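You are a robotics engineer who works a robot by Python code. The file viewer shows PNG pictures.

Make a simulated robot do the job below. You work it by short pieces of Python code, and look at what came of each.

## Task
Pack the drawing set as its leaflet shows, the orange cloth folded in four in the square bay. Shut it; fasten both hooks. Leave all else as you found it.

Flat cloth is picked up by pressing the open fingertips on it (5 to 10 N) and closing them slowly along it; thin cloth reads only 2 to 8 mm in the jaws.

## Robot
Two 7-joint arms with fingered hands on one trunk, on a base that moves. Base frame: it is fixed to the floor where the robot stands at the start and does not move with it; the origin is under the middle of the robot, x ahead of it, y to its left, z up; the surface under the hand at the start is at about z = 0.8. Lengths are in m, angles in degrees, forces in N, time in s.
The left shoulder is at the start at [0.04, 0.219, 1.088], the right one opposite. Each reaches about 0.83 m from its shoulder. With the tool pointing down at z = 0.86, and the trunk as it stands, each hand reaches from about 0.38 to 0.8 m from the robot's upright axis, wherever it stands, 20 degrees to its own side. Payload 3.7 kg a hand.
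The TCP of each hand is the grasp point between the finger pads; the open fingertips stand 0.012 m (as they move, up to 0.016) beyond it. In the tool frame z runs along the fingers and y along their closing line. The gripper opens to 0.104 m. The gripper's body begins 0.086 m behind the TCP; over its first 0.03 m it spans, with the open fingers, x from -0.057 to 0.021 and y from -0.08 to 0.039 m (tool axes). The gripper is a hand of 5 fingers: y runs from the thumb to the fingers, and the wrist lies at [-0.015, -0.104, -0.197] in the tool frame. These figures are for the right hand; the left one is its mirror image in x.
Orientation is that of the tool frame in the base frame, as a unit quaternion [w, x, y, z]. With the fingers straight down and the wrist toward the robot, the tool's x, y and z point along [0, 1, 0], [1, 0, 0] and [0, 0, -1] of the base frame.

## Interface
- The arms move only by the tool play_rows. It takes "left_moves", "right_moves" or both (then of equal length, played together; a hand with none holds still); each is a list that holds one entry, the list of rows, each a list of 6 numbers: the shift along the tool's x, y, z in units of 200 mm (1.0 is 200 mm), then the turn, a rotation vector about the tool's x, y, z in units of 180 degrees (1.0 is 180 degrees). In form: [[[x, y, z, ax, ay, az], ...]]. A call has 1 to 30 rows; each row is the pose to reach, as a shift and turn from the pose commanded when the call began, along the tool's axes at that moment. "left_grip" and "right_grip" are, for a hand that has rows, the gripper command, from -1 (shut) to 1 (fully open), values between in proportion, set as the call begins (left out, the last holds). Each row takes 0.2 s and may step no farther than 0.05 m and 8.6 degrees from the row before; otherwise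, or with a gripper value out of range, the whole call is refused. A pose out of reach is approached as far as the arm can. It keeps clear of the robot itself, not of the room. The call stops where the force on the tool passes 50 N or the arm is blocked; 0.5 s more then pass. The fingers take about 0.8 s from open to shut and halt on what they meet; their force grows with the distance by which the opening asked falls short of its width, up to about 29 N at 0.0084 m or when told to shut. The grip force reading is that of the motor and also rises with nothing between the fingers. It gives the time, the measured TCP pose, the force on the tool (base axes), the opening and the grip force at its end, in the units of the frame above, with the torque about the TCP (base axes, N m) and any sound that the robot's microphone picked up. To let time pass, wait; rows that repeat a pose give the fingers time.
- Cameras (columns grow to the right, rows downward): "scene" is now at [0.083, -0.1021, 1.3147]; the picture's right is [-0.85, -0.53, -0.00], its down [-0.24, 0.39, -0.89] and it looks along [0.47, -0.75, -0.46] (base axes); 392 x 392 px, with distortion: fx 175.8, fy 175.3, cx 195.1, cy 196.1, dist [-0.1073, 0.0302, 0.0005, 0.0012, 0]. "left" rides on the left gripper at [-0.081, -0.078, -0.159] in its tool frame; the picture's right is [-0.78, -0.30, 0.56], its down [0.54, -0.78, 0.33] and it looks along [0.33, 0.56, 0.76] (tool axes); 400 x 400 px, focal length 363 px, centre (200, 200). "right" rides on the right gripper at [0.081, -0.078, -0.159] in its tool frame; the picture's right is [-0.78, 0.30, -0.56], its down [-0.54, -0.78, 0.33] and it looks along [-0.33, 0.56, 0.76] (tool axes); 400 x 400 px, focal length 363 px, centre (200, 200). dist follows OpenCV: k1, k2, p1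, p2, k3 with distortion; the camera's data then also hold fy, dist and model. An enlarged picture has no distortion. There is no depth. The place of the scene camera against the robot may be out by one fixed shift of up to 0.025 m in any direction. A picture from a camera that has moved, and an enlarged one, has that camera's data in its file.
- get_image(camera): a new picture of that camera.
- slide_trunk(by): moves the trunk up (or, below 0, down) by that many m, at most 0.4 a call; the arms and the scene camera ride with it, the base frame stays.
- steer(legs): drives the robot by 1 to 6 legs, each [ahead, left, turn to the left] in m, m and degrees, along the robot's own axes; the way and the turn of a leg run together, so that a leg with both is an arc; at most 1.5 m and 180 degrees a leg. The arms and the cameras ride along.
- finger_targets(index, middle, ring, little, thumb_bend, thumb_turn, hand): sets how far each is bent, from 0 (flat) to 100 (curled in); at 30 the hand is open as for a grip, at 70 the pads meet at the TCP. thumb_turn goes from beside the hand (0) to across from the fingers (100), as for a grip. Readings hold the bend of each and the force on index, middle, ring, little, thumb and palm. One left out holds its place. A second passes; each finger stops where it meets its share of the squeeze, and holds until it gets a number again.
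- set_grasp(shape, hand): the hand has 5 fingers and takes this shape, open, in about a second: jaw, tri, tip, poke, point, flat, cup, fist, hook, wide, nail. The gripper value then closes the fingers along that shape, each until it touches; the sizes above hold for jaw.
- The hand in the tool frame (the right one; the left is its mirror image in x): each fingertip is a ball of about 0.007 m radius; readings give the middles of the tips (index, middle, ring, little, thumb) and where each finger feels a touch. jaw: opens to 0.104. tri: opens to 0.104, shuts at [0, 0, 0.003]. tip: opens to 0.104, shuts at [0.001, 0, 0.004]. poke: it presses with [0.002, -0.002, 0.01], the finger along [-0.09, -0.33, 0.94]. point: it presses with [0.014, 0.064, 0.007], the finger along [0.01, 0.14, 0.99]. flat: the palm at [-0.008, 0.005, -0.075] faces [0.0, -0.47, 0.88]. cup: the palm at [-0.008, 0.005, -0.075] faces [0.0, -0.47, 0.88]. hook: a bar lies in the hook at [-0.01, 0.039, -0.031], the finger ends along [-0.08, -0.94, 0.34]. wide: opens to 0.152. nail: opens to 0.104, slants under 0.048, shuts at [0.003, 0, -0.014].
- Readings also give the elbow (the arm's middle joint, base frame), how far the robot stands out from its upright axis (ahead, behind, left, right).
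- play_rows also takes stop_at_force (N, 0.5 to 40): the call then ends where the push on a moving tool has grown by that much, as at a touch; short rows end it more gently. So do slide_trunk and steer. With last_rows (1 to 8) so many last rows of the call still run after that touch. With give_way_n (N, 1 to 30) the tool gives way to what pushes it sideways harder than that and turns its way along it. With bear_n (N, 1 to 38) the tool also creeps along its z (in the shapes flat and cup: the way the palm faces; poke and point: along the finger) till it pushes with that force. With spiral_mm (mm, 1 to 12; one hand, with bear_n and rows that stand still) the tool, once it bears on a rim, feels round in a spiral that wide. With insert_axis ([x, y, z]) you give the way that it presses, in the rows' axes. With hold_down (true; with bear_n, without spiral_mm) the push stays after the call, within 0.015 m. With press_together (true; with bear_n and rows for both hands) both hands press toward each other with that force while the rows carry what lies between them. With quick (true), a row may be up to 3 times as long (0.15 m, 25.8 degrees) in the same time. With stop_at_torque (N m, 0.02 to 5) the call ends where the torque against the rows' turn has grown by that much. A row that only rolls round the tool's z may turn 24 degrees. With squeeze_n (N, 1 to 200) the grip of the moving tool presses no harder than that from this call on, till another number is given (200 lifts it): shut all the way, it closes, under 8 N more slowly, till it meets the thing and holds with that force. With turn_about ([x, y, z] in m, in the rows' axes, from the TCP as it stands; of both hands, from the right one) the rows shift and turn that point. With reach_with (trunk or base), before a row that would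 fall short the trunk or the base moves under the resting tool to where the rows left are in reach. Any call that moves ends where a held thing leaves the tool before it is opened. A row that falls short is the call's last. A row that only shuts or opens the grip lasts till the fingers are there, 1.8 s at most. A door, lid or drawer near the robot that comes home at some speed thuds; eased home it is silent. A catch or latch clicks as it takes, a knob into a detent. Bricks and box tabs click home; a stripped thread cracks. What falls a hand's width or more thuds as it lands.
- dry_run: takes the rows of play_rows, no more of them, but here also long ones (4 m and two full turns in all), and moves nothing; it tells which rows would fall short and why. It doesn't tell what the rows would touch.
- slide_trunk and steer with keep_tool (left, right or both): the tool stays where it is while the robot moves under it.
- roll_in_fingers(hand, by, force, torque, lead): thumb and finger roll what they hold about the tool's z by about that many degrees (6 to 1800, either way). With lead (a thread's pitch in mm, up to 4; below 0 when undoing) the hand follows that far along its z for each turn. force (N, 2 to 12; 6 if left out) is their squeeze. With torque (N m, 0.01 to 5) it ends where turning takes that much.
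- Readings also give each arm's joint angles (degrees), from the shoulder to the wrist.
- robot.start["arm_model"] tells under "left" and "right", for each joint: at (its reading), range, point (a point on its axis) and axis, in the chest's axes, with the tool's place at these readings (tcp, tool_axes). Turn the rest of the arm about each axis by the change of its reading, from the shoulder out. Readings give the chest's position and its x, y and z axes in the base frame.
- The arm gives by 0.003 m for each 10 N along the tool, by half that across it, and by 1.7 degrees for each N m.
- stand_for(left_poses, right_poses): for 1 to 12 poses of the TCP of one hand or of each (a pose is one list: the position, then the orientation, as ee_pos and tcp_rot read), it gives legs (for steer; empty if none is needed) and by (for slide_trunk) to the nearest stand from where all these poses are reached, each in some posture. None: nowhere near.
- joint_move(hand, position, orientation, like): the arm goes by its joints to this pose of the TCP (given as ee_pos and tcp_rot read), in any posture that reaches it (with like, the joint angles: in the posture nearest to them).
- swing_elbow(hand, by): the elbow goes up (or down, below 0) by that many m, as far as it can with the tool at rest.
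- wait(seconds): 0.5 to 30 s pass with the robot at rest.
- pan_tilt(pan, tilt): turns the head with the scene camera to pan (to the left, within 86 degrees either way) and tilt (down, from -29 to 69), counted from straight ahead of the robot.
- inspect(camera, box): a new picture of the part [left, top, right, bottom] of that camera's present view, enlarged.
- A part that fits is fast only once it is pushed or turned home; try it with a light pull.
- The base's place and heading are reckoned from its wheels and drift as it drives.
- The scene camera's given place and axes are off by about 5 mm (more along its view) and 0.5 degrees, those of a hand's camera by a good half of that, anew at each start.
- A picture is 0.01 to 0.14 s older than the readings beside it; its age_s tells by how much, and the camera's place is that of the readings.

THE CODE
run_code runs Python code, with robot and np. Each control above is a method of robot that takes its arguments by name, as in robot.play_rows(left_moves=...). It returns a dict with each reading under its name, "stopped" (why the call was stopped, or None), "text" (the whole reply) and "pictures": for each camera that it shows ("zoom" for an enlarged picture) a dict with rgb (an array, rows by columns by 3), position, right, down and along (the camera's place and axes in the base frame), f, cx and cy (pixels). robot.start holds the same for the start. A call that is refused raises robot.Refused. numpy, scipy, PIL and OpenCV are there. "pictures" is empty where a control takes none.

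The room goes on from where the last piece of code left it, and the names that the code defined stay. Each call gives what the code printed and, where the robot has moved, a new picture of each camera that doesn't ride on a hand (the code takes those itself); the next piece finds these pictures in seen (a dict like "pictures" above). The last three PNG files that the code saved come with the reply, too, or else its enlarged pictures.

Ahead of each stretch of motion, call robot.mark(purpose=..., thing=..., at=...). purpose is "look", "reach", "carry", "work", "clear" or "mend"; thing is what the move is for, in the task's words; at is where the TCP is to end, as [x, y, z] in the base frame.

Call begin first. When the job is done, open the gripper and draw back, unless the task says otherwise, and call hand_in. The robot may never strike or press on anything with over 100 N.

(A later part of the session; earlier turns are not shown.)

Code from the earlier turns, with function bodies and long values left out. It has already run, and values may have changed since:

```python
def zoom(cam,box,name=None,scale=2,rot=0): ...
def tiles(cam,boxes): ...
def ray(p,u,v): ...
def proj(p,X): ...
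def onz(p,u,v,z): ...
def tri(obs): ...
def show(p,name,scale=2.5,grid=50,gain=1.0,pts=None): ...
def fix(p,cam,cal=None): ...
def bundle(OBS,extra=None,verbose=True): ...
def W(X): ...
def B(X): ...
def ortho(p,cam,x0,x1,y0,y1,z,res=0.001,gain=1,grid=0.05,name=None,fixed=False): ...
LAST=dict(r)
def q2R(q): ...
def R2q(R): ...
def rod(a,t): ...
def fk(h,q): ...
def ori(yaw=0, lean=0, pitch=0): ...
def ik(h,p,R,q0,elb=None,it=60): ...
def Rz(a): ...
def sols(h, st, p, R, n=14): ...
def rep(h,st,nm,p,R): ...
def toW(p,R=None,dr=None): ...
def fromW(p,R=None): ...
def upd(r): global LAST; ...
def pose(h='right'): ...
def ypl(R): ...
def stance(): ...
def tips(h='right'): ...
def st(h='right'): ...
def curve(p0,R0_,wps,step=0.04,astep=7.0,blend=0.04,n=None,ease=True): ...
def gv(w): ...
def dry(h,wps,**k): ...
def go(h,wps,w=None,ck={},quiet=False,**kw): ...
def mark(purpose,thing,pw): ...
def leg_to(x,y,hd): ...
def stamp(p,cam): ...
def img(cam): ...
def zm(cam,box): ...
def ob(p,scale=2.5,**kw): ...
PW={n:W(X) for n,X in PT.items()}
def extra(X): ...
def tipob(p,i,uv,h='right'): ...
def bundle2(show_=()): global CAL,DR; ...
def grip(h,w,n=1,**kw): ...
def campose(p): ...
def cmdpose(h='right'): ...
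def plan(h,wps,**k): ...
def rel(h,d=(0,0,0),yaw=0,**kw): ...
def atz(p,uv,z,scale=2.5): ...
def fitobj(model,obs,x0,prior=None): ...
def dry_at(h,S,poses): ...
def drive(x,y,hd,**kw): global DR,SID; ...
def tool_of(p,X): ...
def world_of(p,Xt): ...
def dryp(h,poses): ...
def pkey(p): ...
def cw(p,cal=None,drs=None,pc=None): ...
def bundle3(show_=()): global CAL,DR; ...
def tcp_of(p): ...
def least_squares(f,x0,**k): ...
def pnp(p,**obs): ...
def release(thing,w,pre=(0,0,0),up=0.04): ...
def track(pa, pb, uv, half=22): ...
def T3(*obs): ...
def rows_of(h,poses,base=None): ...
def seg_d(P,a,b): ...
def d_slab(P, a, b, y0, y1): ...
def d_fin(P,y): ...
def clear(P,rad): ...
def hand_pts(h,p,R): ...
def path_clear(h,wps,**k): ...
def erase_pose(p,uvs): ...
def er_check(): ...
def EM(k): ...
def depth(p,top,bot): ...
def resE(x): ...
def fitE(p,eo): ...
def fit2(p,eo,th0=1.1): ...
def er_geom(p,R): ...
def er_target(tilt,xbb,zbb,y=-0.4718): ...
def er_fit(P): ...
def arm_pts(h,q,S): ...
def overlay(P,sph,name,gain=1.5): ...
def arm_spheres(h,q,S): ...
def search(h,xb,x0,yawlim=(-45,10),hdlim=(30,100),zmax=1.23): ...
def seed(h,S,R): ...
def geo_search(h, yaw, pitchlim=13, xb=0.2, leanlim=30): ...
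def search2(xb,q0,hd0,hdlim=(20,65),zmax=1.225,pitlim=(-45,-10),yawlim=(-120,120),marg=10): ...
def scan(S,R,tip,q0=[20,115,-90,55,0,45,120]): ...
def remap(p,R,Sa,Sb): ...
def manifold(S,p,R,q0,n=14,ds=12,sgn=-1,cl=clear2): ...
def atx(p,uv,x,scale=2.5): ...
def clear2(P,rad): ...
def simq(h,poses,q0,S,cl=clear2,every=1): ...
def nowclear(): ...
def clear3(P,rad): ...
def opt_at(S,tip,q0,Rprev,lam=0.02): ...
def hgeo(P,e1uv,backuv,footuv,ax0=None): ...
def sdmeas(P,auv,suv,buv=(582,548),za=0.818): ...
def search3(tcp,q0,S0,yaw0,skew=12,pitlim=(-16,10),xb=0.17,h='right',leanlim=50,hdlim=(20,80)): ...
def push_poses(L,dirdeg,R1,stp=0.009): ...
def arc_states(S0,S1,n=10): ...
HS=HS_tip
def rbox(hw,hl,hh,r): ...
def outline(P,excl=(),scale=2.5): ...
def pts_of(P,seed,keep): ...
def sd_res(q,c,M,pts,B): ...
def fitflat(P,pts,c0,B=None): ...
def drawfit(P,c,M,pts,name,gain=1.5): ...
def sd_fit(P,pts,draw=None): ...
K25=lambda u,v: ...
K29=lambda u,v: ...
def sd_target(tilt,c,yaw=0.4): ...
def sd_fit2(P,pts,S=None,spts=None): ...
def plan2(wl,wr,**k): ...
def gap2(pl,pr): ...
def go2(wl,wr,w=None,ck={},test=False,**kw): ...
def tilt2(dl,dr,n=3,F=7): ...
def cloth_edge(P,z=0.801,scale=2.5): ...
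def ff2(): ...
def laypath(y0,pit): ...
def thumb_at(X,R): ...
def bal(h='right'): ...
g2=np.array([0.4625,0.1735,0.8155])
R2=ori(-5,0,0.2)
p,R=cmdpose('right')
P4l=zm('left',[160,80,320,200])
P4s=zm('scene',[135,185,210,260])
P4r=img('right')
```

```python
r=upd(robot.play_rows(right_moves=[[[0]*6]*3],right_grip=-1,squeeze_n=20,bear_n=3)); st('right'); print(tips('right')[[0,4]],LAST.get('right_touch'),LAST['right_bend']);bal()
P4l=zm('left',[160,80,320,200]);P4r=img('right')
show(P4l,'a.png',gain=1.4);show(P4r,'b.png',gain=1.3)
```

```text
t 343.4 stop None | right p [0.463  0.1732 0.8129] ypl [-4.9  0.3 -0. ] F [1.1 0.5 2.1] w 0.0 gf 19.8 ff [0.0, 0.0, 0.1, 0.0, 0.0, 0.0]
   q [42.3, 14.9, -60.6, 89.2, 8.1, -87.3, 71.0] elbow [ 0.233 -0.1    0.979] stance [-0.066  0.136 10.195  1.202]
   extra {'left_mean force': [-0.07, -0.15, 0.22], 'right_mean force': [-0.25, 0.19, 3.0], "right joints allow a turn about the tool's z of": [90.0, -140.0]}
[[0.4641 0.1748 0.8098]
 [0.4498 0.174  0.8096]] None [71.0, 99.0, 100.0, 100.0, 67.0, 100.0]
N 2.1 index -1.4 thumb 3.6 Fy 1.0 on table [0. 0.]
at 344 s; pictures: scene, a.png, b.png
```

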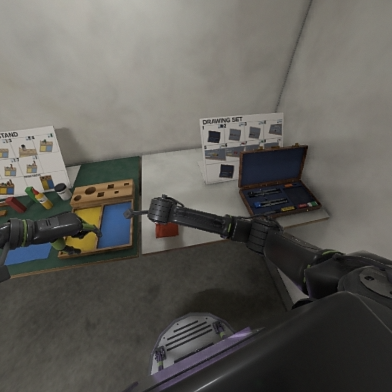

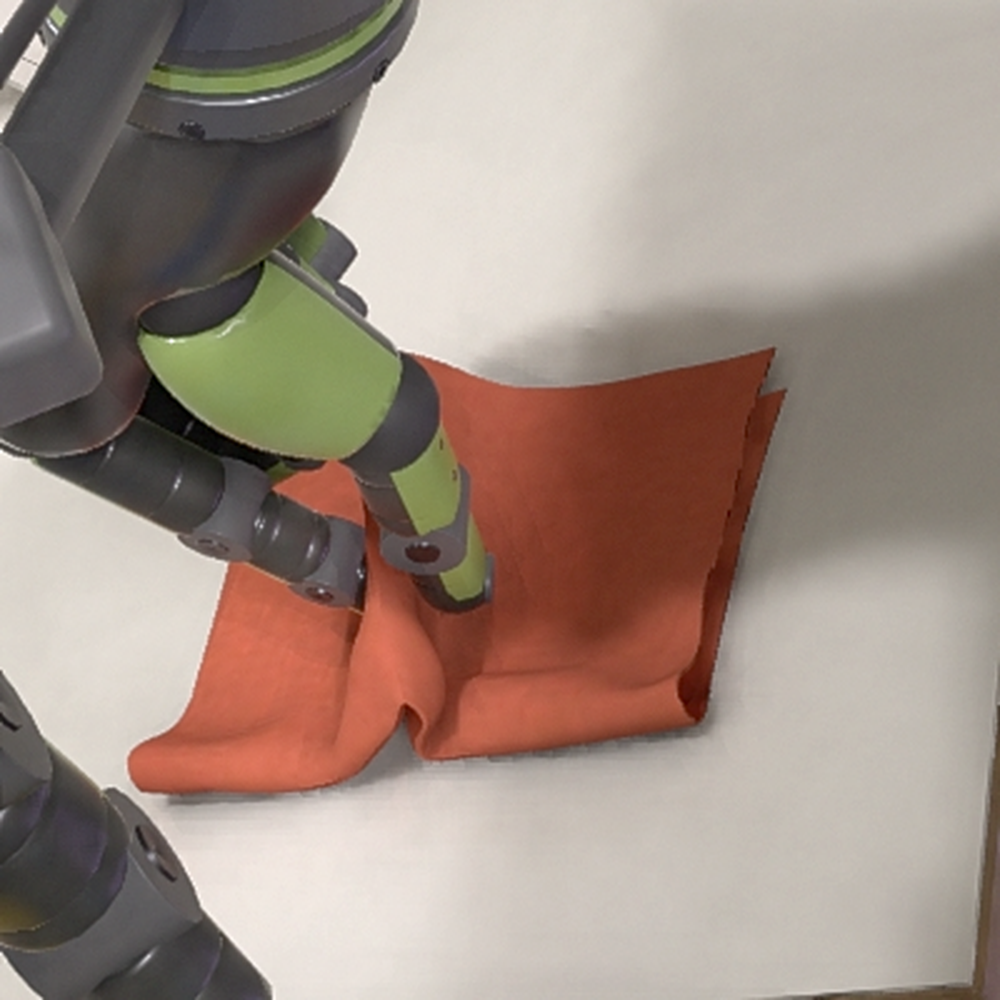

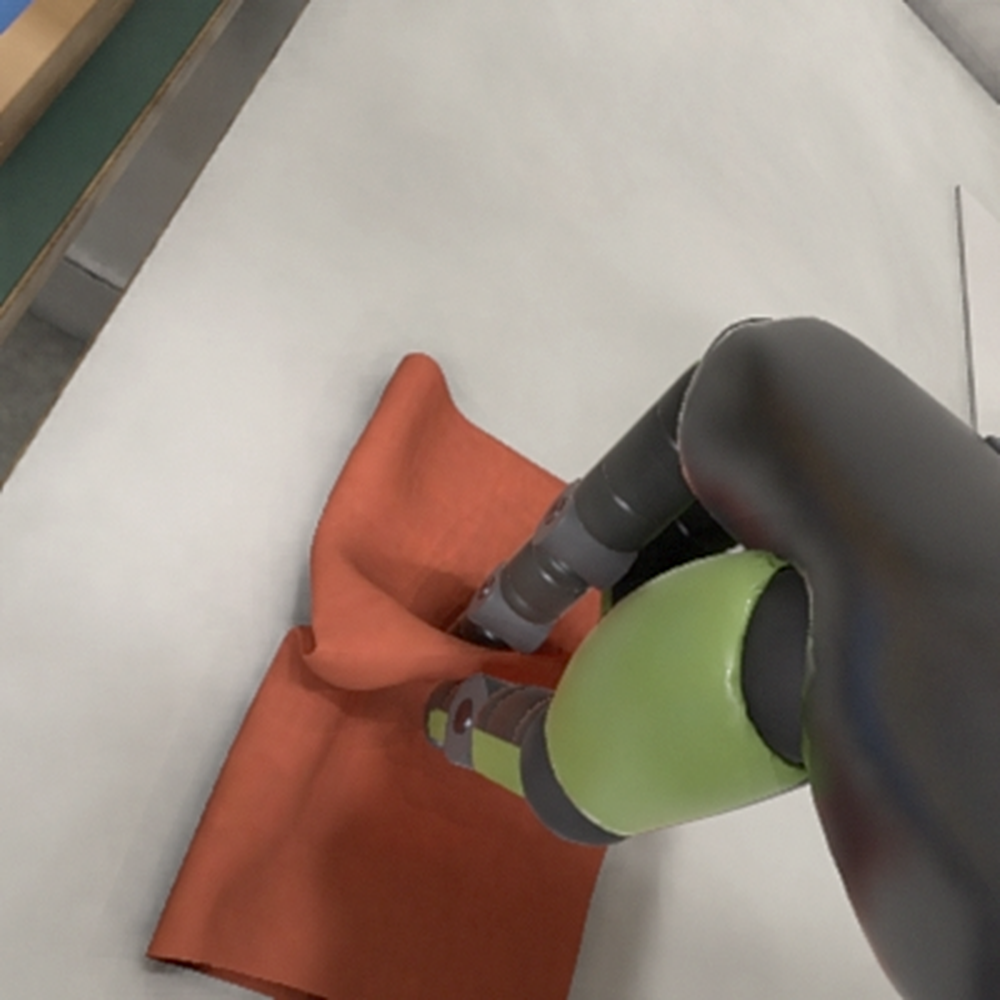

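```python
for n,uv in dict(T=(776,348),B=(786,389),tf=(728,515),bf=(745,540),cf=(700,722),be1=(228,565),be2=(205,660),cb=(140,790)).items(): print(n,atz(P4l,uv,0.802))
for n,uv in dict(cb=(412,355),be=(565,482),be2=(480,428),cf=(148,957)).items(): print('R',n,atz(P4r,uv,0.803))
```

```text
T [0.3895 0.1298 0.802 ]
B [0.3858 0.1412 0.802 ]
tf [0.3941 0.1692 0.802 ]
bf [0.3896 0.1762 0.802 ]
cf [0.3929 0.216  0.802 ]
be1 [0.5249 0.1497 0.802 ]
be2 [0.5238 0.1761 0.802 ]
cb [0.5329 0.2088 0.802 ]
R cb [0.5287 0.2098 0.803 ]
R be [0.5199 0.1586 0.803 ]
R be2 [0.5204 0.1865 0.803 ]
R cf [0.3904 0.2159 0.803 ]
at 344 s; pictures: none, as the robot has not moved
```

```python
p,R=pose('right')
wp=[(p+[0,0,0.075],ori(-2)),(p+[0.003,-0.02,0.105],ori(0))]
mark('carry','orange cloth',wp[-1][0])
r=go('right',wp,ck=dict(step=0.016,blend=0.02))
P5l=zm('left',[100,30,300,230]);P5s=zm('scene',[140,170,220,250]);P5r=img('right')
show(P5l,'a.png',gain=1.4);show(P5r,'b.png',gain=1.3);show(P5s,'c.png',gain=1.3)
```

```text
t 347.3 stop None | right p [0.4639 0.1535 0.9173] ypl [-0.1  0.3  0.2] F [ 0.3 -0.8 -0.2] w 0.0 gf 20.0 ff [0.0, 0.1, 0.0, 0.0, 0.0, 0.1]
   q [49.1, 19.5, -54.4, 102.2, 17.5, -98.4, 62.8] elbow [ 0.261 -0.121  1.012] stance [-0.066  0.136 10.195  1.202]
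   extra {"right joints allow a turn about the tool's z of": [30.0, -180.0]}
at 349 s; pictures: scene, a.png, b.png, c.png
```

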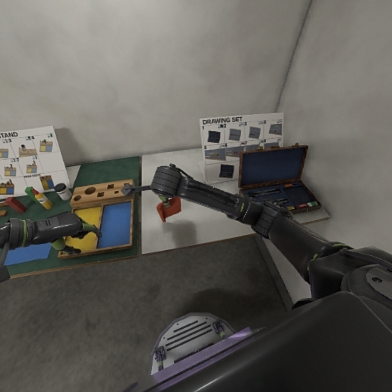

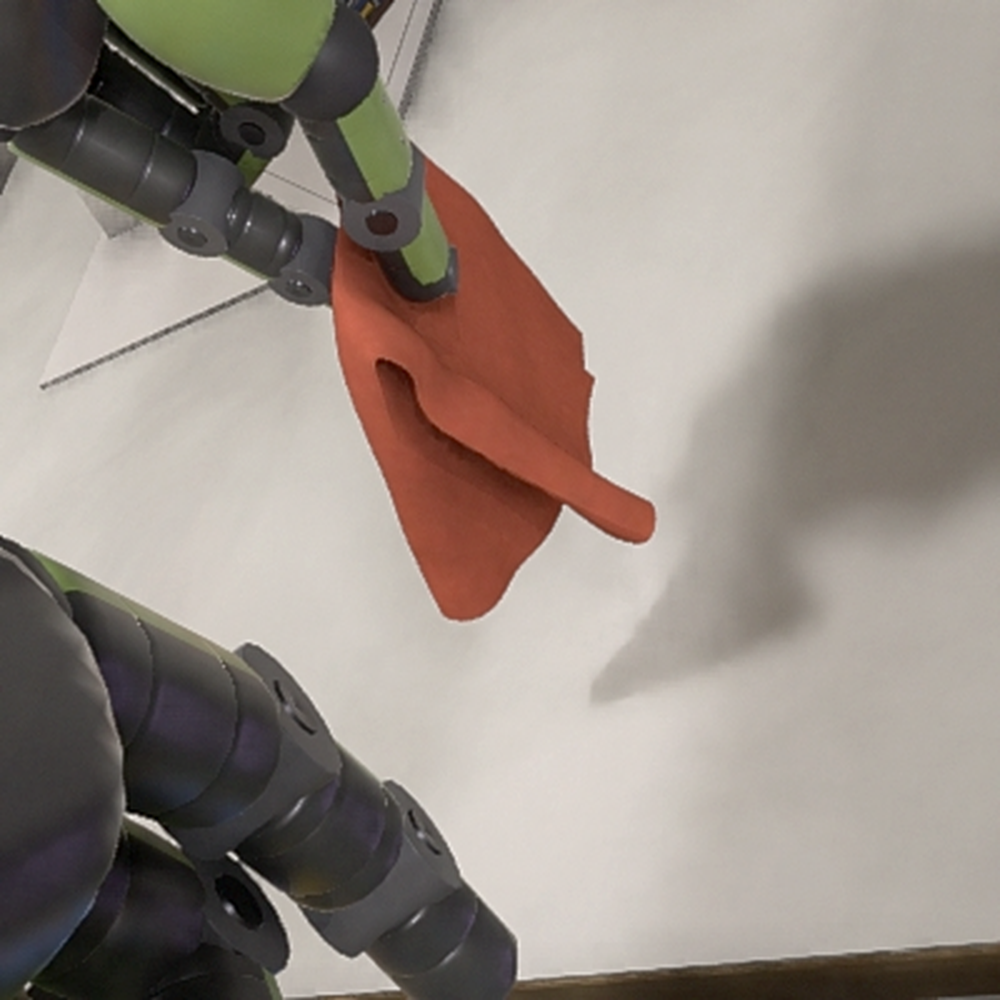

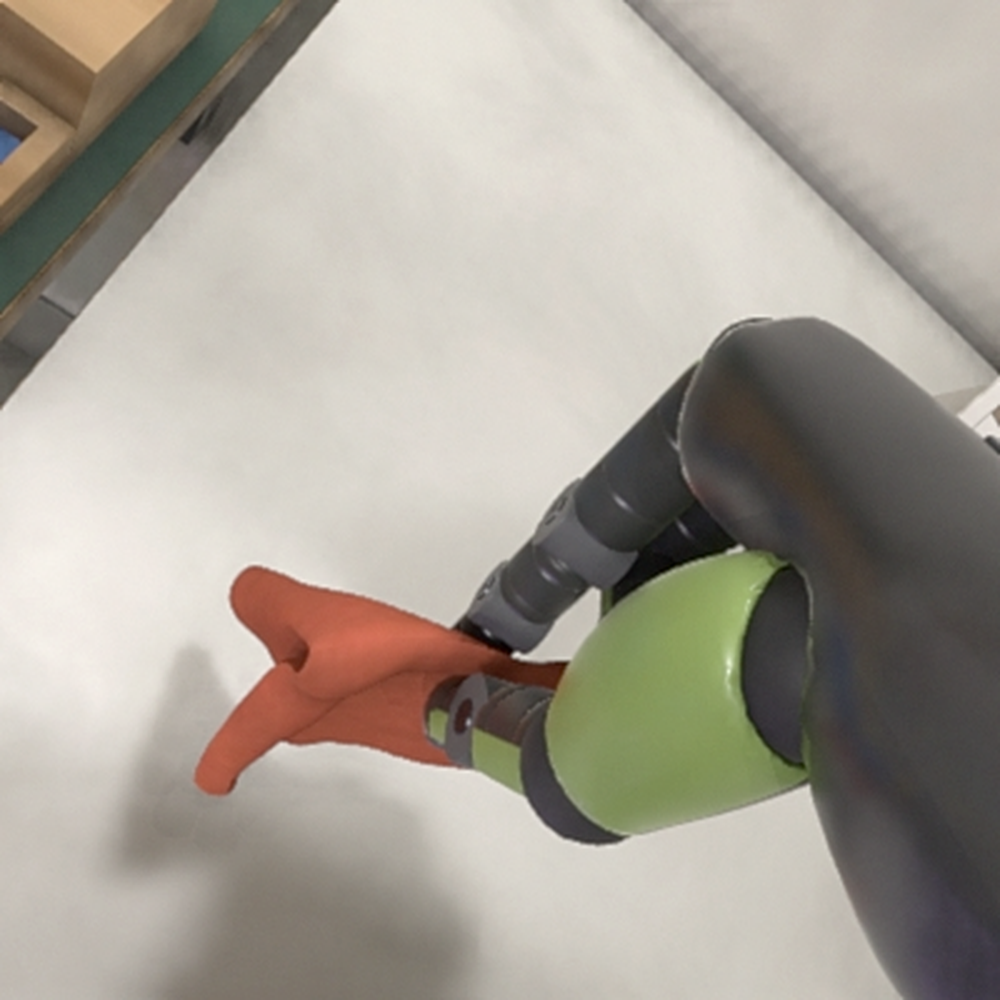

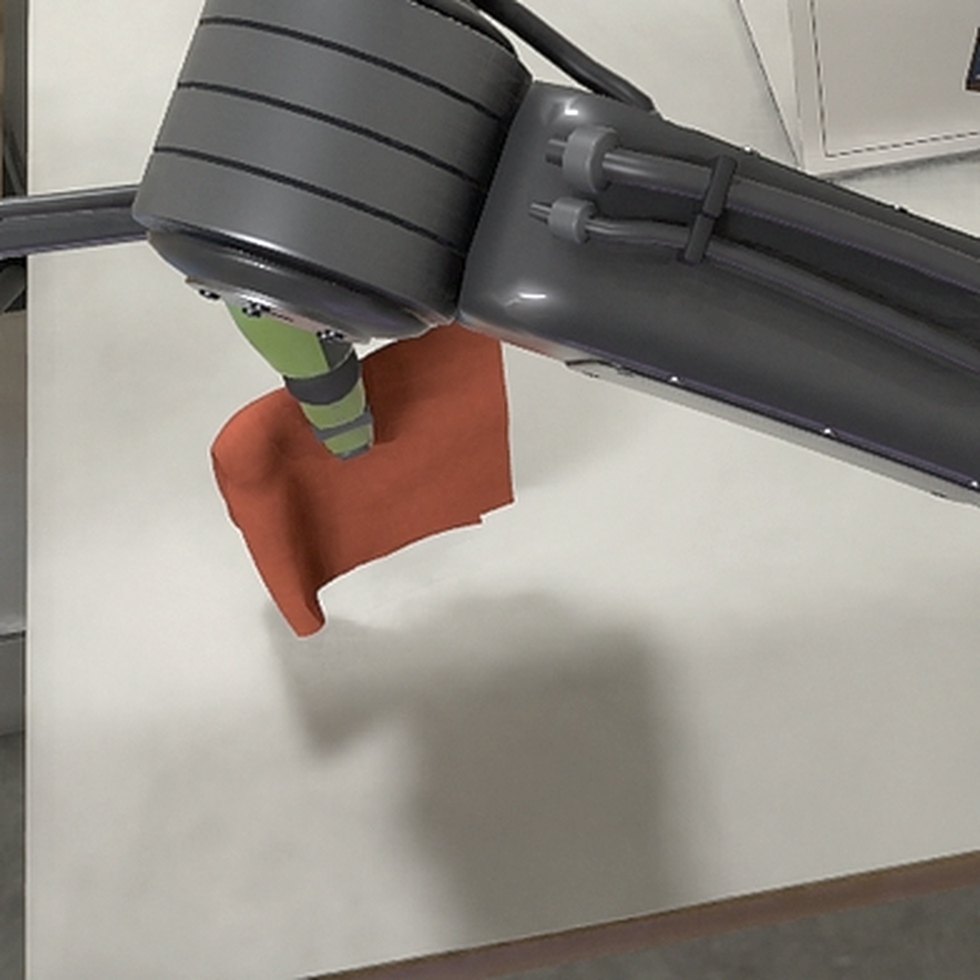

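```python
p,R=pose('right');pin_=tips('right')[[0,4]].mean(0);print('pinch',pin_,np.array(LAST['right_fingertips'])[[0,4]])
for n,obs in dict(frontleg=[(P5l,(648,528),2.5),(P5r,(212,785),2.5),(P5s,(305,630),2.5)],backleg=[(P5l,(468,612),2.5),(P5r,(243,580),2.5)],
   T=[(P5l,(582,333),2.5),(P5s,(514,501),2.5)],B=[(P5l,(595,378),2.5),(P5s,(481,522),2.5)],apex=[(P5l,(380,358),2.5),(P5r,(302,660),2.5),(P5s,(212,455),2.5)]).items():
    X,e=T3(*obs);print(n,(X-pin_).round(3),e)
print(atz(P5s,(502,345),pin_[2]+0.02)-pin_)
print({k:v for k,v in PW.items()} if 'PW' in globals() else None)
```

```text
pinch [0.4579 0.154  0.9139] [[ 0.0017  0.0009  0.0031]
 [-0.0008 -0.013   0.0036]]
frontleg [-0.025  0.023 -0.071] [0.0013, 0.0015, 0.0004]
backleg [ 0.023  0.04  -0.067] [0.0001, 0.0001]
T [ 0.012 -0.049 -0.07 ] [0.0006, 0.0006]
B [ 0.009 -0.037 -0.075] [0.0001, 0.0001]
apex [-0.017  0.038  0.012] [0.001, 0.0012, 0.0007]
[ 0.0011 -0.0496  0.02  ]
{'bar_bl': array([ 0.4129, -0.1934,  0.8143]), 'bar_br': array([ 0.4145, -0.3055,  0.8145]), 'bay_bl': array([ 0.5242, -0.3861,  0.8143]), 'bay_br': array([ 0.5242, -0.4992,  0.8144]), 'bay_fl': array([ 0.4216, -0.3862,  0.8144]), 'bk_k1': array([0.6255, 0.0719, 0.8163]), 'bk_k2': array([0.6083, 0.0709, 0.8166]), 'bk_r1': array([0.6165, 0.2049, 0.819 ]), 'bk_r2': array([0.6044, 0.2042, 0.819 ]), 'bk_s1': array([0.6405, 0.1529, 0.8095]), 'bk_s2': array([0.5854, 0.15  , 0.8098]), 'bk_t1': array([0.626 , 0.0568, 0.8098]), 'bk_t2': array([0.6086, 0.0563, 0.8105]), 'bu_k1': array([0.6904, 0.107 , 0.8156]), 'bu_k2': array([0.6892, 0.0899, 0.816 ]), 'bu_r1': array([0.8235, 0.097 , 0.8189]), 'bu_r2': array([0.8229, 0.085 , 0.8187]), 'bu_s1': array([0.7715, 0.1214, 0.8096]), 'bu_s2': array([0.7688, 0.0664, 0.8092]), 'case_bl': array([ 0.5547, -0.1776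,  0.8231]), 'case_fl': array([ 0.3936, -0.1807,  0.8212]), 'case_fr': array([ 0.3905, -0.5068,  0.823 ]), 'cl_bl': array([0.5624, 0.2484, 0.801 ]), 'cl_br': array([0.5656, 0.07  , 0.801 ]), 'cl_fl': array([0.384 , 0.2456, 0.801 ]), 'er_bl': array([ 0.4183, -0.4493,  0.8143]), 'er_br': array([ 0.419 , -0.495 ,  0.8144]), 'hinge1a': array([ 0.5561, -0.2295,  0.8239]), 'hinge1b': array([ 0.5558, -0.2574,  0.8245]), 'ld_bl': array([ 0.4151, -0.3147,  0.8144]), 'ld_br': array([ 0.4152, -0.3867,  0.8144]), 'ld_fr': array([ 0.3992, -0.3869,  0.8144]), 'lid_tl': array([ 0.6249, -0.1792,  0.9779]), 'lid_tr': array([ 0.6093, -0.5064,  0.9868]), 'pt_a': array([0.7515, 0.1981, 0.8135]), 'pt_b': array([0.7483, 0.1588, 0.8138]), 'pt_d': array([0.7387, 0.1989, 0.8006]), 'pts_bl': array([ 0.4154, -0.4003,  0.8144]), 'pts_br': array([ 0.4152, -0.4423,  0.8144]), 's1_bl': array([ 0.5307, -0.2068,  0.8146]), 's1_br': array([ 0.5307, -0.3734,  0.8144]), 's1_fl': array([ 0.5016, -0.2068,  0.8144]), 's1_fr': array([ 0.5019, -0.3737,  0.8144]), 's1_nbl': array([ 0.5204, -0.1895,  0.8144]), 's1_nfl': array([ 0.5125, -0.1896,  0.8144]), 's1_xb': array([ 0.5458, -0.2744,  0.8143]), 's2_bl': array([ 0.4675, -0.2067,  0.8145]), 's2_br': array([ 0.4677, -0.3735,  0.8145]), 's2_fl': array([ 0.4387, -0.2068,  0.8144]), 's2_fr': array([ 0.4388, -0.3738,  0.8144]), 'sd_bl': array([ 0.544 , -0.406 ,  0.8143]), 'sd_fl': array([ 0.529 , -0.4057,  0.8144]), 'pin1': array([ 0.3807, -0.2525,  0.8127]), 'pin2': array([ 0.3805, -0.4329,  0.8131]), 'pts_fr': array([ 0.3987, -0.4422,  0.8145]), 'bk_p1': array([0.6219, 0.1521, 0.8153]), 'bk_p2': array([0.6051, 0.1511, 0.8146]), 'pt_e': array([0.7354, 0.1598, 0.8008]), 'bar_fl': array([ 0.4016, -0.1933,  0.8145]), 'bar_fr': array([ 0.3994, -0.3058,  0.8143]), 'x1_a':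 array([ 0.5013, -0.2738,  0.8144]), 'x1_b': array([ 0.5014, -0.279 ,  0.8145]), 'x1_c': array([ 0.4867, -0.2743,  0.8144]), 'x1_d': array([ 0.4867, -0.2788,  0.8145]), 'x2_a': array([ 0.4825, -0.2742,  0.8143]), 'x2_b': array([ 0.4825, -0.2787,  0.8144]), 'x2_c': array([ 0.4677, -0.2743,  0.8144]), 'br_a': array([0.9105, 0.0023, 0.8121]), 'br_b': array([ 0.9112, -0.0061,  0.8116]), 'br_c': array([0.8017, 0.0054, 0.8007]), 'br_d': array([ 0.802 , -0.0067,  0.8005]), 'lp_bl': array([ 0.8252, -0.0343,  0.8026]), 'bar_m': array([ 0.4146, -0.2814,  0.8143]), 'ld_fl': array([ 0.399 , -0.3147,  0.8144]), 'pts_fl': array([ 0.3991, -0.3995,  0.8144]), 'x3_a': array([ 0.4382, -0.2741,  0.8144]), 'x3_b': array([ 0.4382, -0.2786,  0.8144]), 'x3_c': array([ 0.4237, -0.274 ,  0.8145]), 'x3_d': array([ 0.4236, -0.279 ,  0.8145]), 'bay_fr': array([ 0.422 , -0.4998,  0.8144]), 'er_fl': array([ 0.3965, -0.449 ,  0.8144]), 'er_fr': array([ 0.3968, -0.4954,  0.8144]), 'sd_br': array([ 0.5442, -0.4477,  0.8142]), 'sd_fr': array([ 0.5298, -0.4481,  0.8142]), 'sd_tb': array([ 0.5399, -0.4753,  0.8142]), 'sd_tf': array([ 0.5341, -0.475 ,  0.8142]), 'cl_fr': array([0.3879, 0.0677, 0.8006])}
at 349 s; pictures: none, as the robot has not moved
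```

```python
p,R=pose('right')
for n,obs in dict(thumbIP=[(P5l,(381,222),2.5),(P5r,(462,713),2.5)],thumbMCP=[(P5l,(330,65),2.5),(P5r,(555,745),2.5)],DIP=[(P5l,(299,288),2.5),(P5r,(484,598),2.5)],PIP=[(P5l,(191,236),2.5),(P5r,(553,514),2.5)]).items():
    X,e=T3(*obs);print(n,(R.T@(X-p)).round(4),e)
print(HS.round(3))
```

```text
thumbIP [ 0.0102 -0.0221 -0.0191] [0.0004, 0.0004]
thumbMCP [ 0.0086 -0.0348 -0.0522] [0.0022, 0.0022]
DIP [ 0.0125  0.0045 -0.0141] [0.0017, 0.0017]
PIP [ 0.0159  0.0134 -0.038 ] [0.0013, 0.0013]
[[ 0.     0.018  0.004  0.008]
 [ 0.     0.034 -0.01   0.011]
 [ 0.     0.04  -0.04   0.012]
 [ 0.     0.025 -0.085  0.017]
 [ 0.    -0.02   0.003  0.008]
 [ 0.    -0.037 -0.01   0.011]
 [ 0.    -0.05  -0.04   0.014]
 [ 0.    -0.05  -0.08   0.021]
 [-0.012  0.022 -0.045  0.013]
 [-0.03   0.02  -0.052  0.013]
 [-0.045  0.015 -0.062  0.013]
 [-0.035  0.014 -0.1    0.025]
 [ 0.     0.014 -0.1    0.025]
 [-0.035 -0.03  -0.12   0.026]
 [ 0.    -0.045 -0.115  0.028]
 [-0.015 -0.07  -0.153  0.04 ]
 [-0.015 -0.104 -0.197  0.054]
 [ 0.086 -0.086 -0.171  0.026]
 [ 0.045 -0.085 -0.165  0.015]]
at 349 s; pictures: none, as the robot has not moved
```

```python
PO=np.array(LAST['right_fingertips'])[[0,4]].mean(0)
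def pin_at(X,R): return (np.array(X,float)-R@PO,R)
yb=-0.439
carry=[pin_at([0.475,0.0,0.922],ori(0,0,8)),pin_at([0.505,-0.33,0.922],ori(0,0,24)),pin_at([0.522,yb,0.905],ori(0,0,28))]
lay=[pin_at([0.522,yb,0.884],ori(0,0,28)),pin_at([0.50,yb,0.868],ori(0,0,29)),pin_at([0.47,yb,0.846],ori(0,0,31)),pin_at([0.447,yb,0.821],ori(0,0,33))]
dry('right',carry,step=0.042)
ps=curve(*cmdpose('right'),carry+lay,step=0.04,blend=0.001)
print(len(ps));print(robot.dry_run(right_moves=[rows_of('right',ps[:30])])['text'][:500])
def cl4(P,r):
    d=clear(P,r);return {k:d[k] for k in ('right','lid')}
q=simq('right',ps,LAST['right_joint angles'],stance(),cl=cl4,every=2)
```

```text
16 rows: every row is in reach
20
every row is in reach
right fingertips at the last pose, as now bent (base frame): [[0.274, -0.57, 0.826], [0.235, -0.567, 0.875], [0.226, -0.581, 0.88], [0.219, -0.591, 0.883], [0.262, -0.569, 0.818]]
0 err 0.0000 tcp [0.467 0.132 0.918] [ 48.  23. -53. 105.  18. -97.  62.] elb [ 0.255 -0.139  1.013] {'right': (0.33, 25), 'lid': (0.273, 10)}
2 err 0.0000 tcp [0.475 0.056 0.923] [ 43.  36. -49. 113.  20. -90.  60.] elb [ 0.229 -0.21   1.02 ] {'right': (0.259, 25), 'lid': (0.205, 10)}
4 err 0.0000 tcp [ 0.482 -0.021  0.926] [ 37.  50. -43. 117.  23. -80.  59.] elb [ 0.191 -0.275  1.041] {'right': (0.194, 25), 'lid': (0.146, 10)}
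6 err 0.0000 tcp [ 0.489 -0.097  0.927] [ 29.  63. -38. 117.  26. -65.  59.] elb [ 0.146 -0.329  1.078] {'right': (0.14, 25), 'lid': (0.094, 1)}
8 err 0.0000 tcp [ 0.496 -0.174  0.927] [ 20.  76. -34. 113.  27. -47.  62.] elb [ 0.108 -0.364  1.13 ] {'right': (0.105, 26), 'lid': (0.056, 1)}
10 err 0.0001 tcp [ 0.502 -0.25   0.927] [ 11.  87. -33. 106.  23. -28.  71.] elb [ 0.087 -0.378  1.182] {'right': (0.091, 25), 'lid': (0.052, 1)}
12 err 0.0001 tcp [ 0.509 -0.327  0.928] [ 10.  93. -39.  94.   3. -11.  95.] elb [ 0.081 -0.38   1.21 ] {'right': (0.089, 25), 'lid': (0.048, 1)}
14 err 0.0000 tcp [ 0.52  -0.402  0.917] [-20.  85.  -6.  77. -15.   3. 105.] elb [ 0.076 -0.38   1.171] {'right': (0.06, 16), 'lid': (0.035, 1)}
16 err 0.0000 tcp [ 0.511 -0.439  0.879] [-11.  75.  -7.  65. -17.  13.  95.] elb [ 0.068 -0.371  1.117] {'right': (0.023, 16), 'lid': (0.033, 1)}
18 err 0.0001 tcp [ 0.459 -0.439  0.837] [-26.  62.  13.  68. -16.  16.  81.] elb [ 0.015 -0.357  1.066] {'right': (0.023, 16), 'lid': (0.072, 1)}
19 err 0.0000 tcp [ 0.45  -0.439  0.827] [-26.  59.  15.  68. -17.  18.  79.] elb [ 0.007 -0.351  1.054] {'right': (0.023, 16), 'lid': (0.078, 1)}
at 352 s; pictures: scene
```

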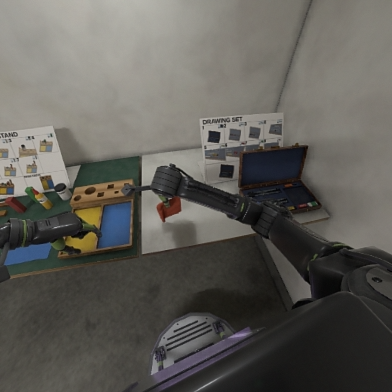

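```python
mark('carry','orange cloth',carry[-1][0])
r=go('right',carry,ck=dict(step=0.036))
P6s=zm('scene',[245,160,325,240]);P6r=img('right')
show(P6r,'b.png',gain=1.5);show(P6s,'c.png',gain=1.5)
```

```text
t 357.9 stop None | right p [ 0.5259 -0.4419  0.9114] ypl [-0.1  0.  27.8] F [-0.6  0.8  0.9] w 0.0 gf 19.9 ff [0.0, 0.0, 0.0, 0.0, 0.1, 0.1]
   q [-6.3, 64.3, 13.6, 67.0, 99.5, -26.2, -39.8] elbow [ 0.065 -0.353  1.067] stance [-0.066  0.136 10.195  1.202]
   extra {"right joints allow a turn about the tool's z of": [0.0, -50.0]}
at 358 s; pictures: scene, b.png, c.png
```

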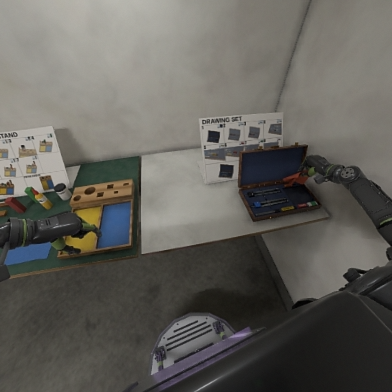

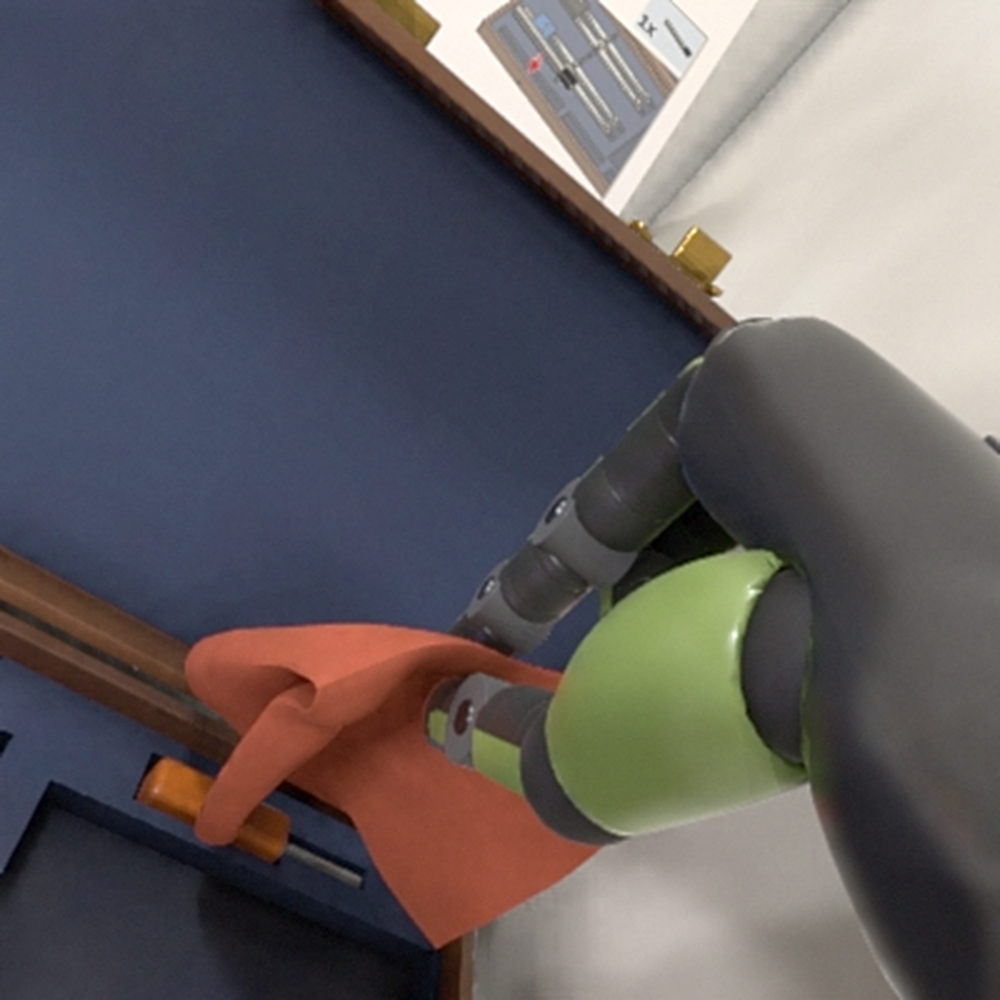

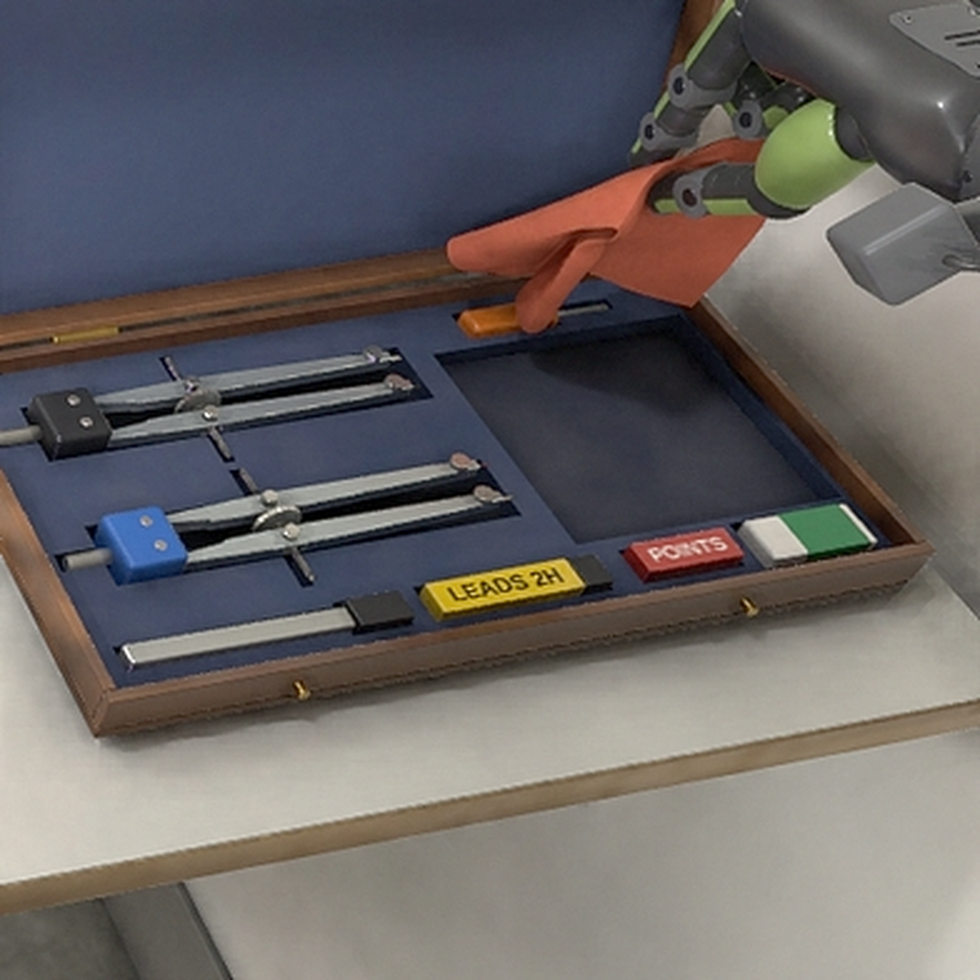

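```python
pin_=tips('right')[[0,4]].mean(0);print('pinch',pin_)
for n,obs in dict(frontleg=[(P6r,(215,835),2.5),(P6s,(537,325),2.5)],backleg=[(P6r,(190,665),2.5),(P6s,(450,252),2.5)],
   T=[(P6r,(437,948),2.5),(P6s,(693,305),2.5)],apex=[(P6r,(312,685),2.5),(P6s,(605,235),2.5)],
   bay_bl=[(P6r,(50,781),2.5),(P6s,(434,353),2.5)],sd_bl=[(P6r,(153,755),2.5),(P6s,(453,310),2.5)]).items():
    X,e=T3(*obs);print(n,X,(X-pin_).round(3),e)
print('R',atz(P6r,(50,781),0.8143),atz(P6r,(153,755),0.8143),'S',atz(P6s,(434,353),0.8143),atz(P6s,(680,313),0.8143),atz(P6s,(574,543),0.8143))
P7s=zm('scene',[272,165,312,205]);show(P7s,'c.png',gain=1.5)
P7l=zm('left',[200,0,330,130]);show(img('left'),'a.png',gain=1.5)
```

```text
pinch [ 0.5221 -0.4413  0.9054]
frontleg [ 0.5179 -0.4212  0.8314] [-0.004  0.02  -0.074] [0.0011, 0.0011]
backleg [ 0.5533 -0.3983  0.8422] [ 0.031  0.043 -0.063] [0.0024, 0.0024]
T [ 0.5085 -0.4813  0.8401] [-0.014 -0.04  -0.065] [0.0009, 0.0009]
apex [ 0.5002 -0.4063  0.9013] [-0.022  0.035 -0.004] [0.0004, 0.0004]
bay_bl [ 0.5227 -0.3836  0.818 ] [ 0.001  0.058 -0.087] [0.0012, 0.0012]
sd_bl [ 0.5424 -0.4034  0.8187] [ 0.02   0.038 -0.087] [0.002, 0.002]
R [ 0.5239 -0.384   0.8143] [ 0.5434 -0.4042  0.8143] S [ 0.5272 -0.3873  0.8143] [ 0.5277 -0.5013  0.8143] [ 0.4242 -0.3861  0.8143]
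at 358 s; pictures: c.png, a.png
```

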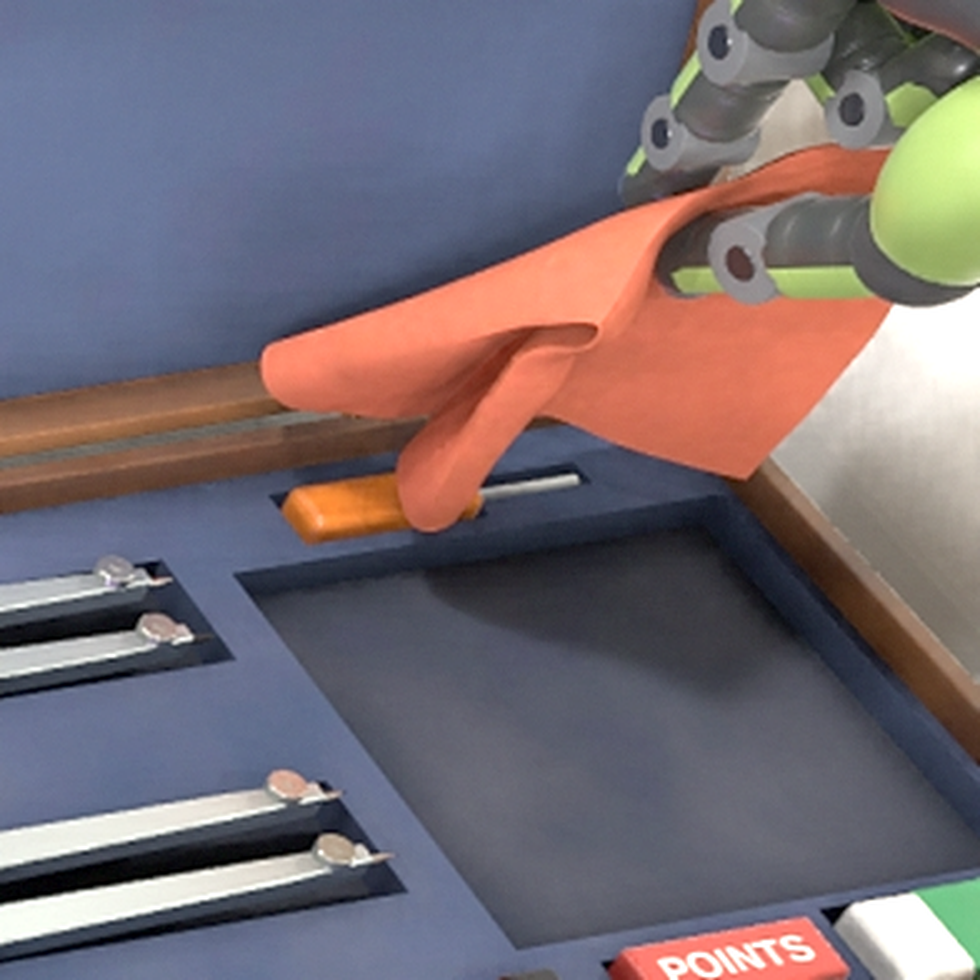

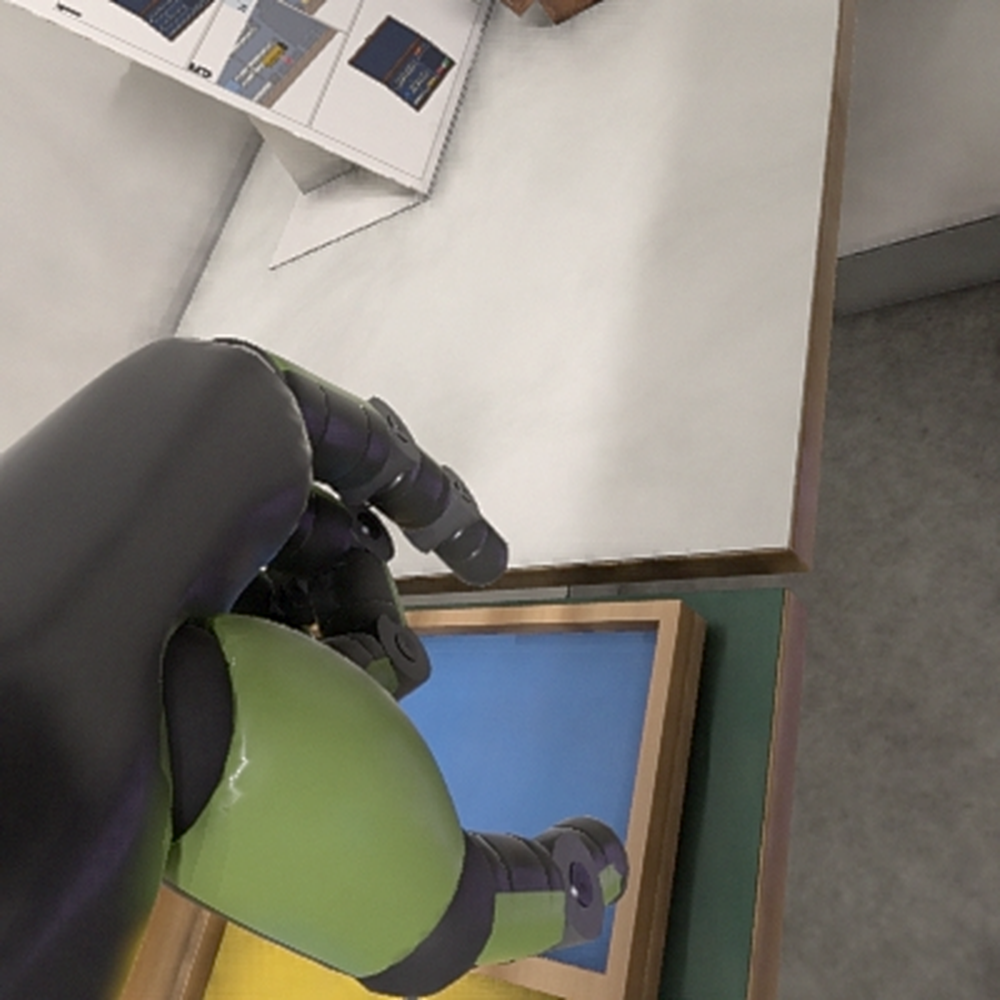

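```python
yb=-0.438
lay1=[pin_at([0.529,yb,0.886],ori(0,0,21)),pin_at([0.526,yb,0.876],ori(0,0,21)),pin_at([0.502,yb,0.864],ori(0,0,25))]
dry('right',lay1,step=0.01,astep=3,blend=0.005);path_clear('right',lay1)
mark('carry','orange cloth',pin_at([0.447,yb,0.82],ori(0,0,32))[0])
r=go('right',lay1,ck=dict(step=0.010,astep=3,blend=0.005))
P7s=zm('scene',[272,170,312,210]);P7r=img('right')
show(P7r,'b.png',gain=1.5);show(P7s,'c.png',gain=1.5)
```

```text
8 rows: every row is in reach
{'back': 0.398, 'right': 0.023, 'sheet': 0.111, 'fin': 0.133, 'lid': 0.019}
t 360.1 stop None | right p [ 0.506  -0.4378  0.8686] ypl [-0.   0.2 24.8] F [-0.6 -0.   0.2] w 0.0 gf 19.5 ff [0.0, 0.0, 0.1, 0.1, 0.0, 0.0]
   q [-9.4, 62.5, 12.5, 66.6, 101.0, -24.7, -42.3] elbow [ 0.057 -0.351  1.058] stance [-0.066  0.136 10.195  1.202]
   extra {"right joints allow a turn about the tool's z of": [0.0, -50.0]}
at 360 s; pictures: scene, b.png, c.png
```

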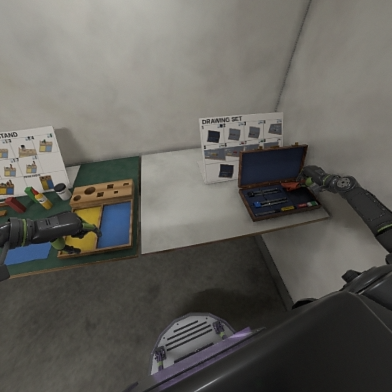

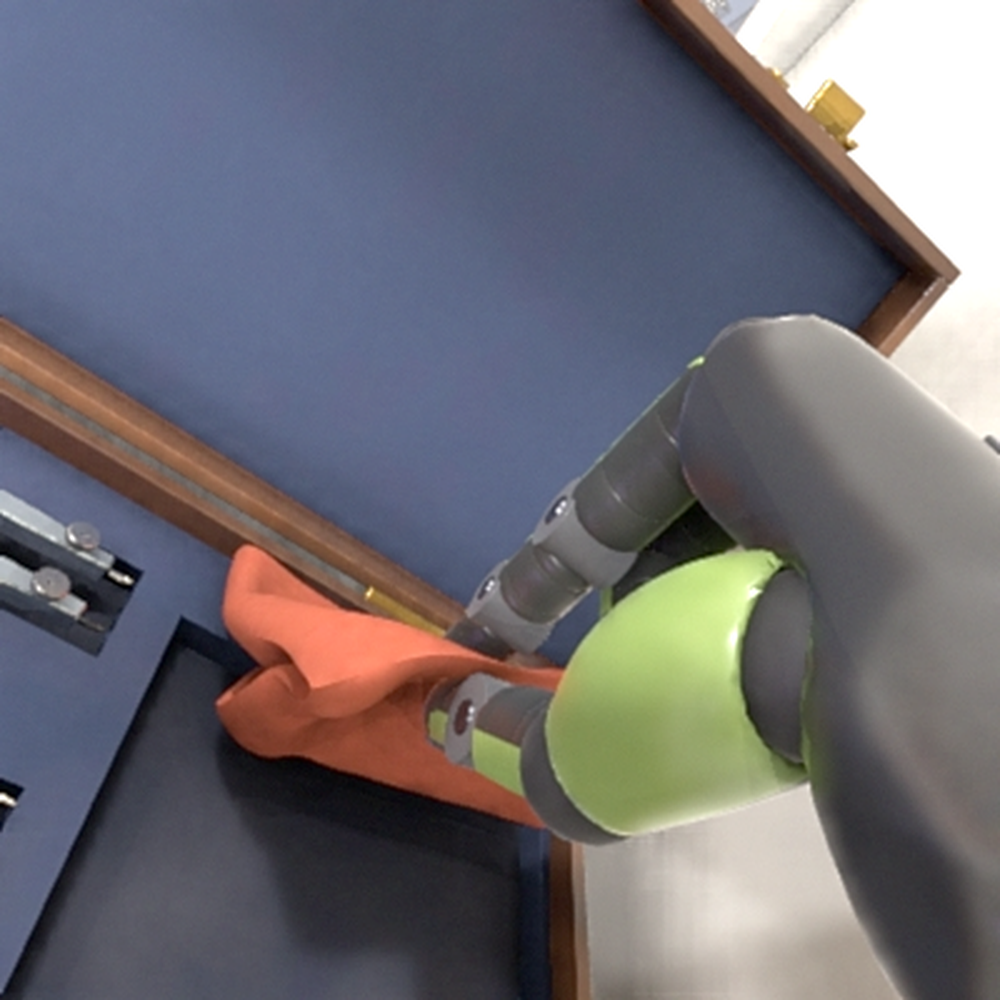

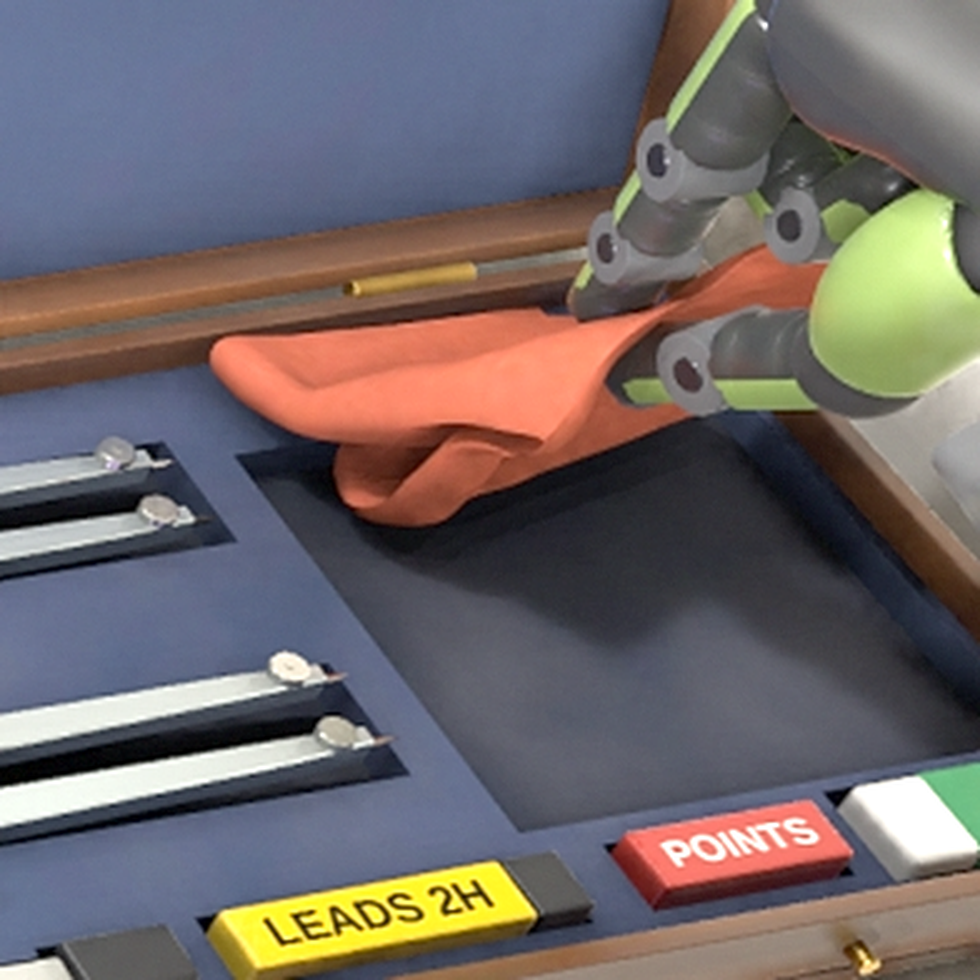

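```python
lay2=[pin_at([0.472,yb-0.001,0.846],ori(0,0,29)),pin_at([0.455,yb-0.002,0.829],ori(0,0,32))]
dry('right',lay2,step=0.01,astep=3,blend=0.005);path_clear('right',lay2)
r=go('right',lay2,ck=dict(step=0.010,astep=3,blend=0.005))
P7s=zm('scene',[272,175,316,219]);P7r=img('right')
show(P7r,'b.png',gain=1.5);show(P7s,'c.png',gain=1.5)
```

```text
8 rows: every row is in reach
{'back': 0.438, 'right': 0.022, 'sheet': 0.132, 'fin': 0.153, 'lid': 0.048}
t 362.3 stop None | right p [ 0.4584 -0.441   0.8366] ypl [-0.1  0.1 31.8] F [-0.5  0.1 -0.5] w 0.0 gf 19.4 ff [0.0, 0.0, 0.0, 0.0, 0.0, 0.0]
   q [-16.7, 47.8, 29.9, 69.4, 107.6, -28.0, -64.2] elbow [ 0.01  -0.318  0.999] stance [-0.066  0.136 10.195  1.202]
   extra {"right joints allow a turn about the tool's z of": [10.0, -70.0]}
at 362 s; pictures: scene, b.png, c.png
```

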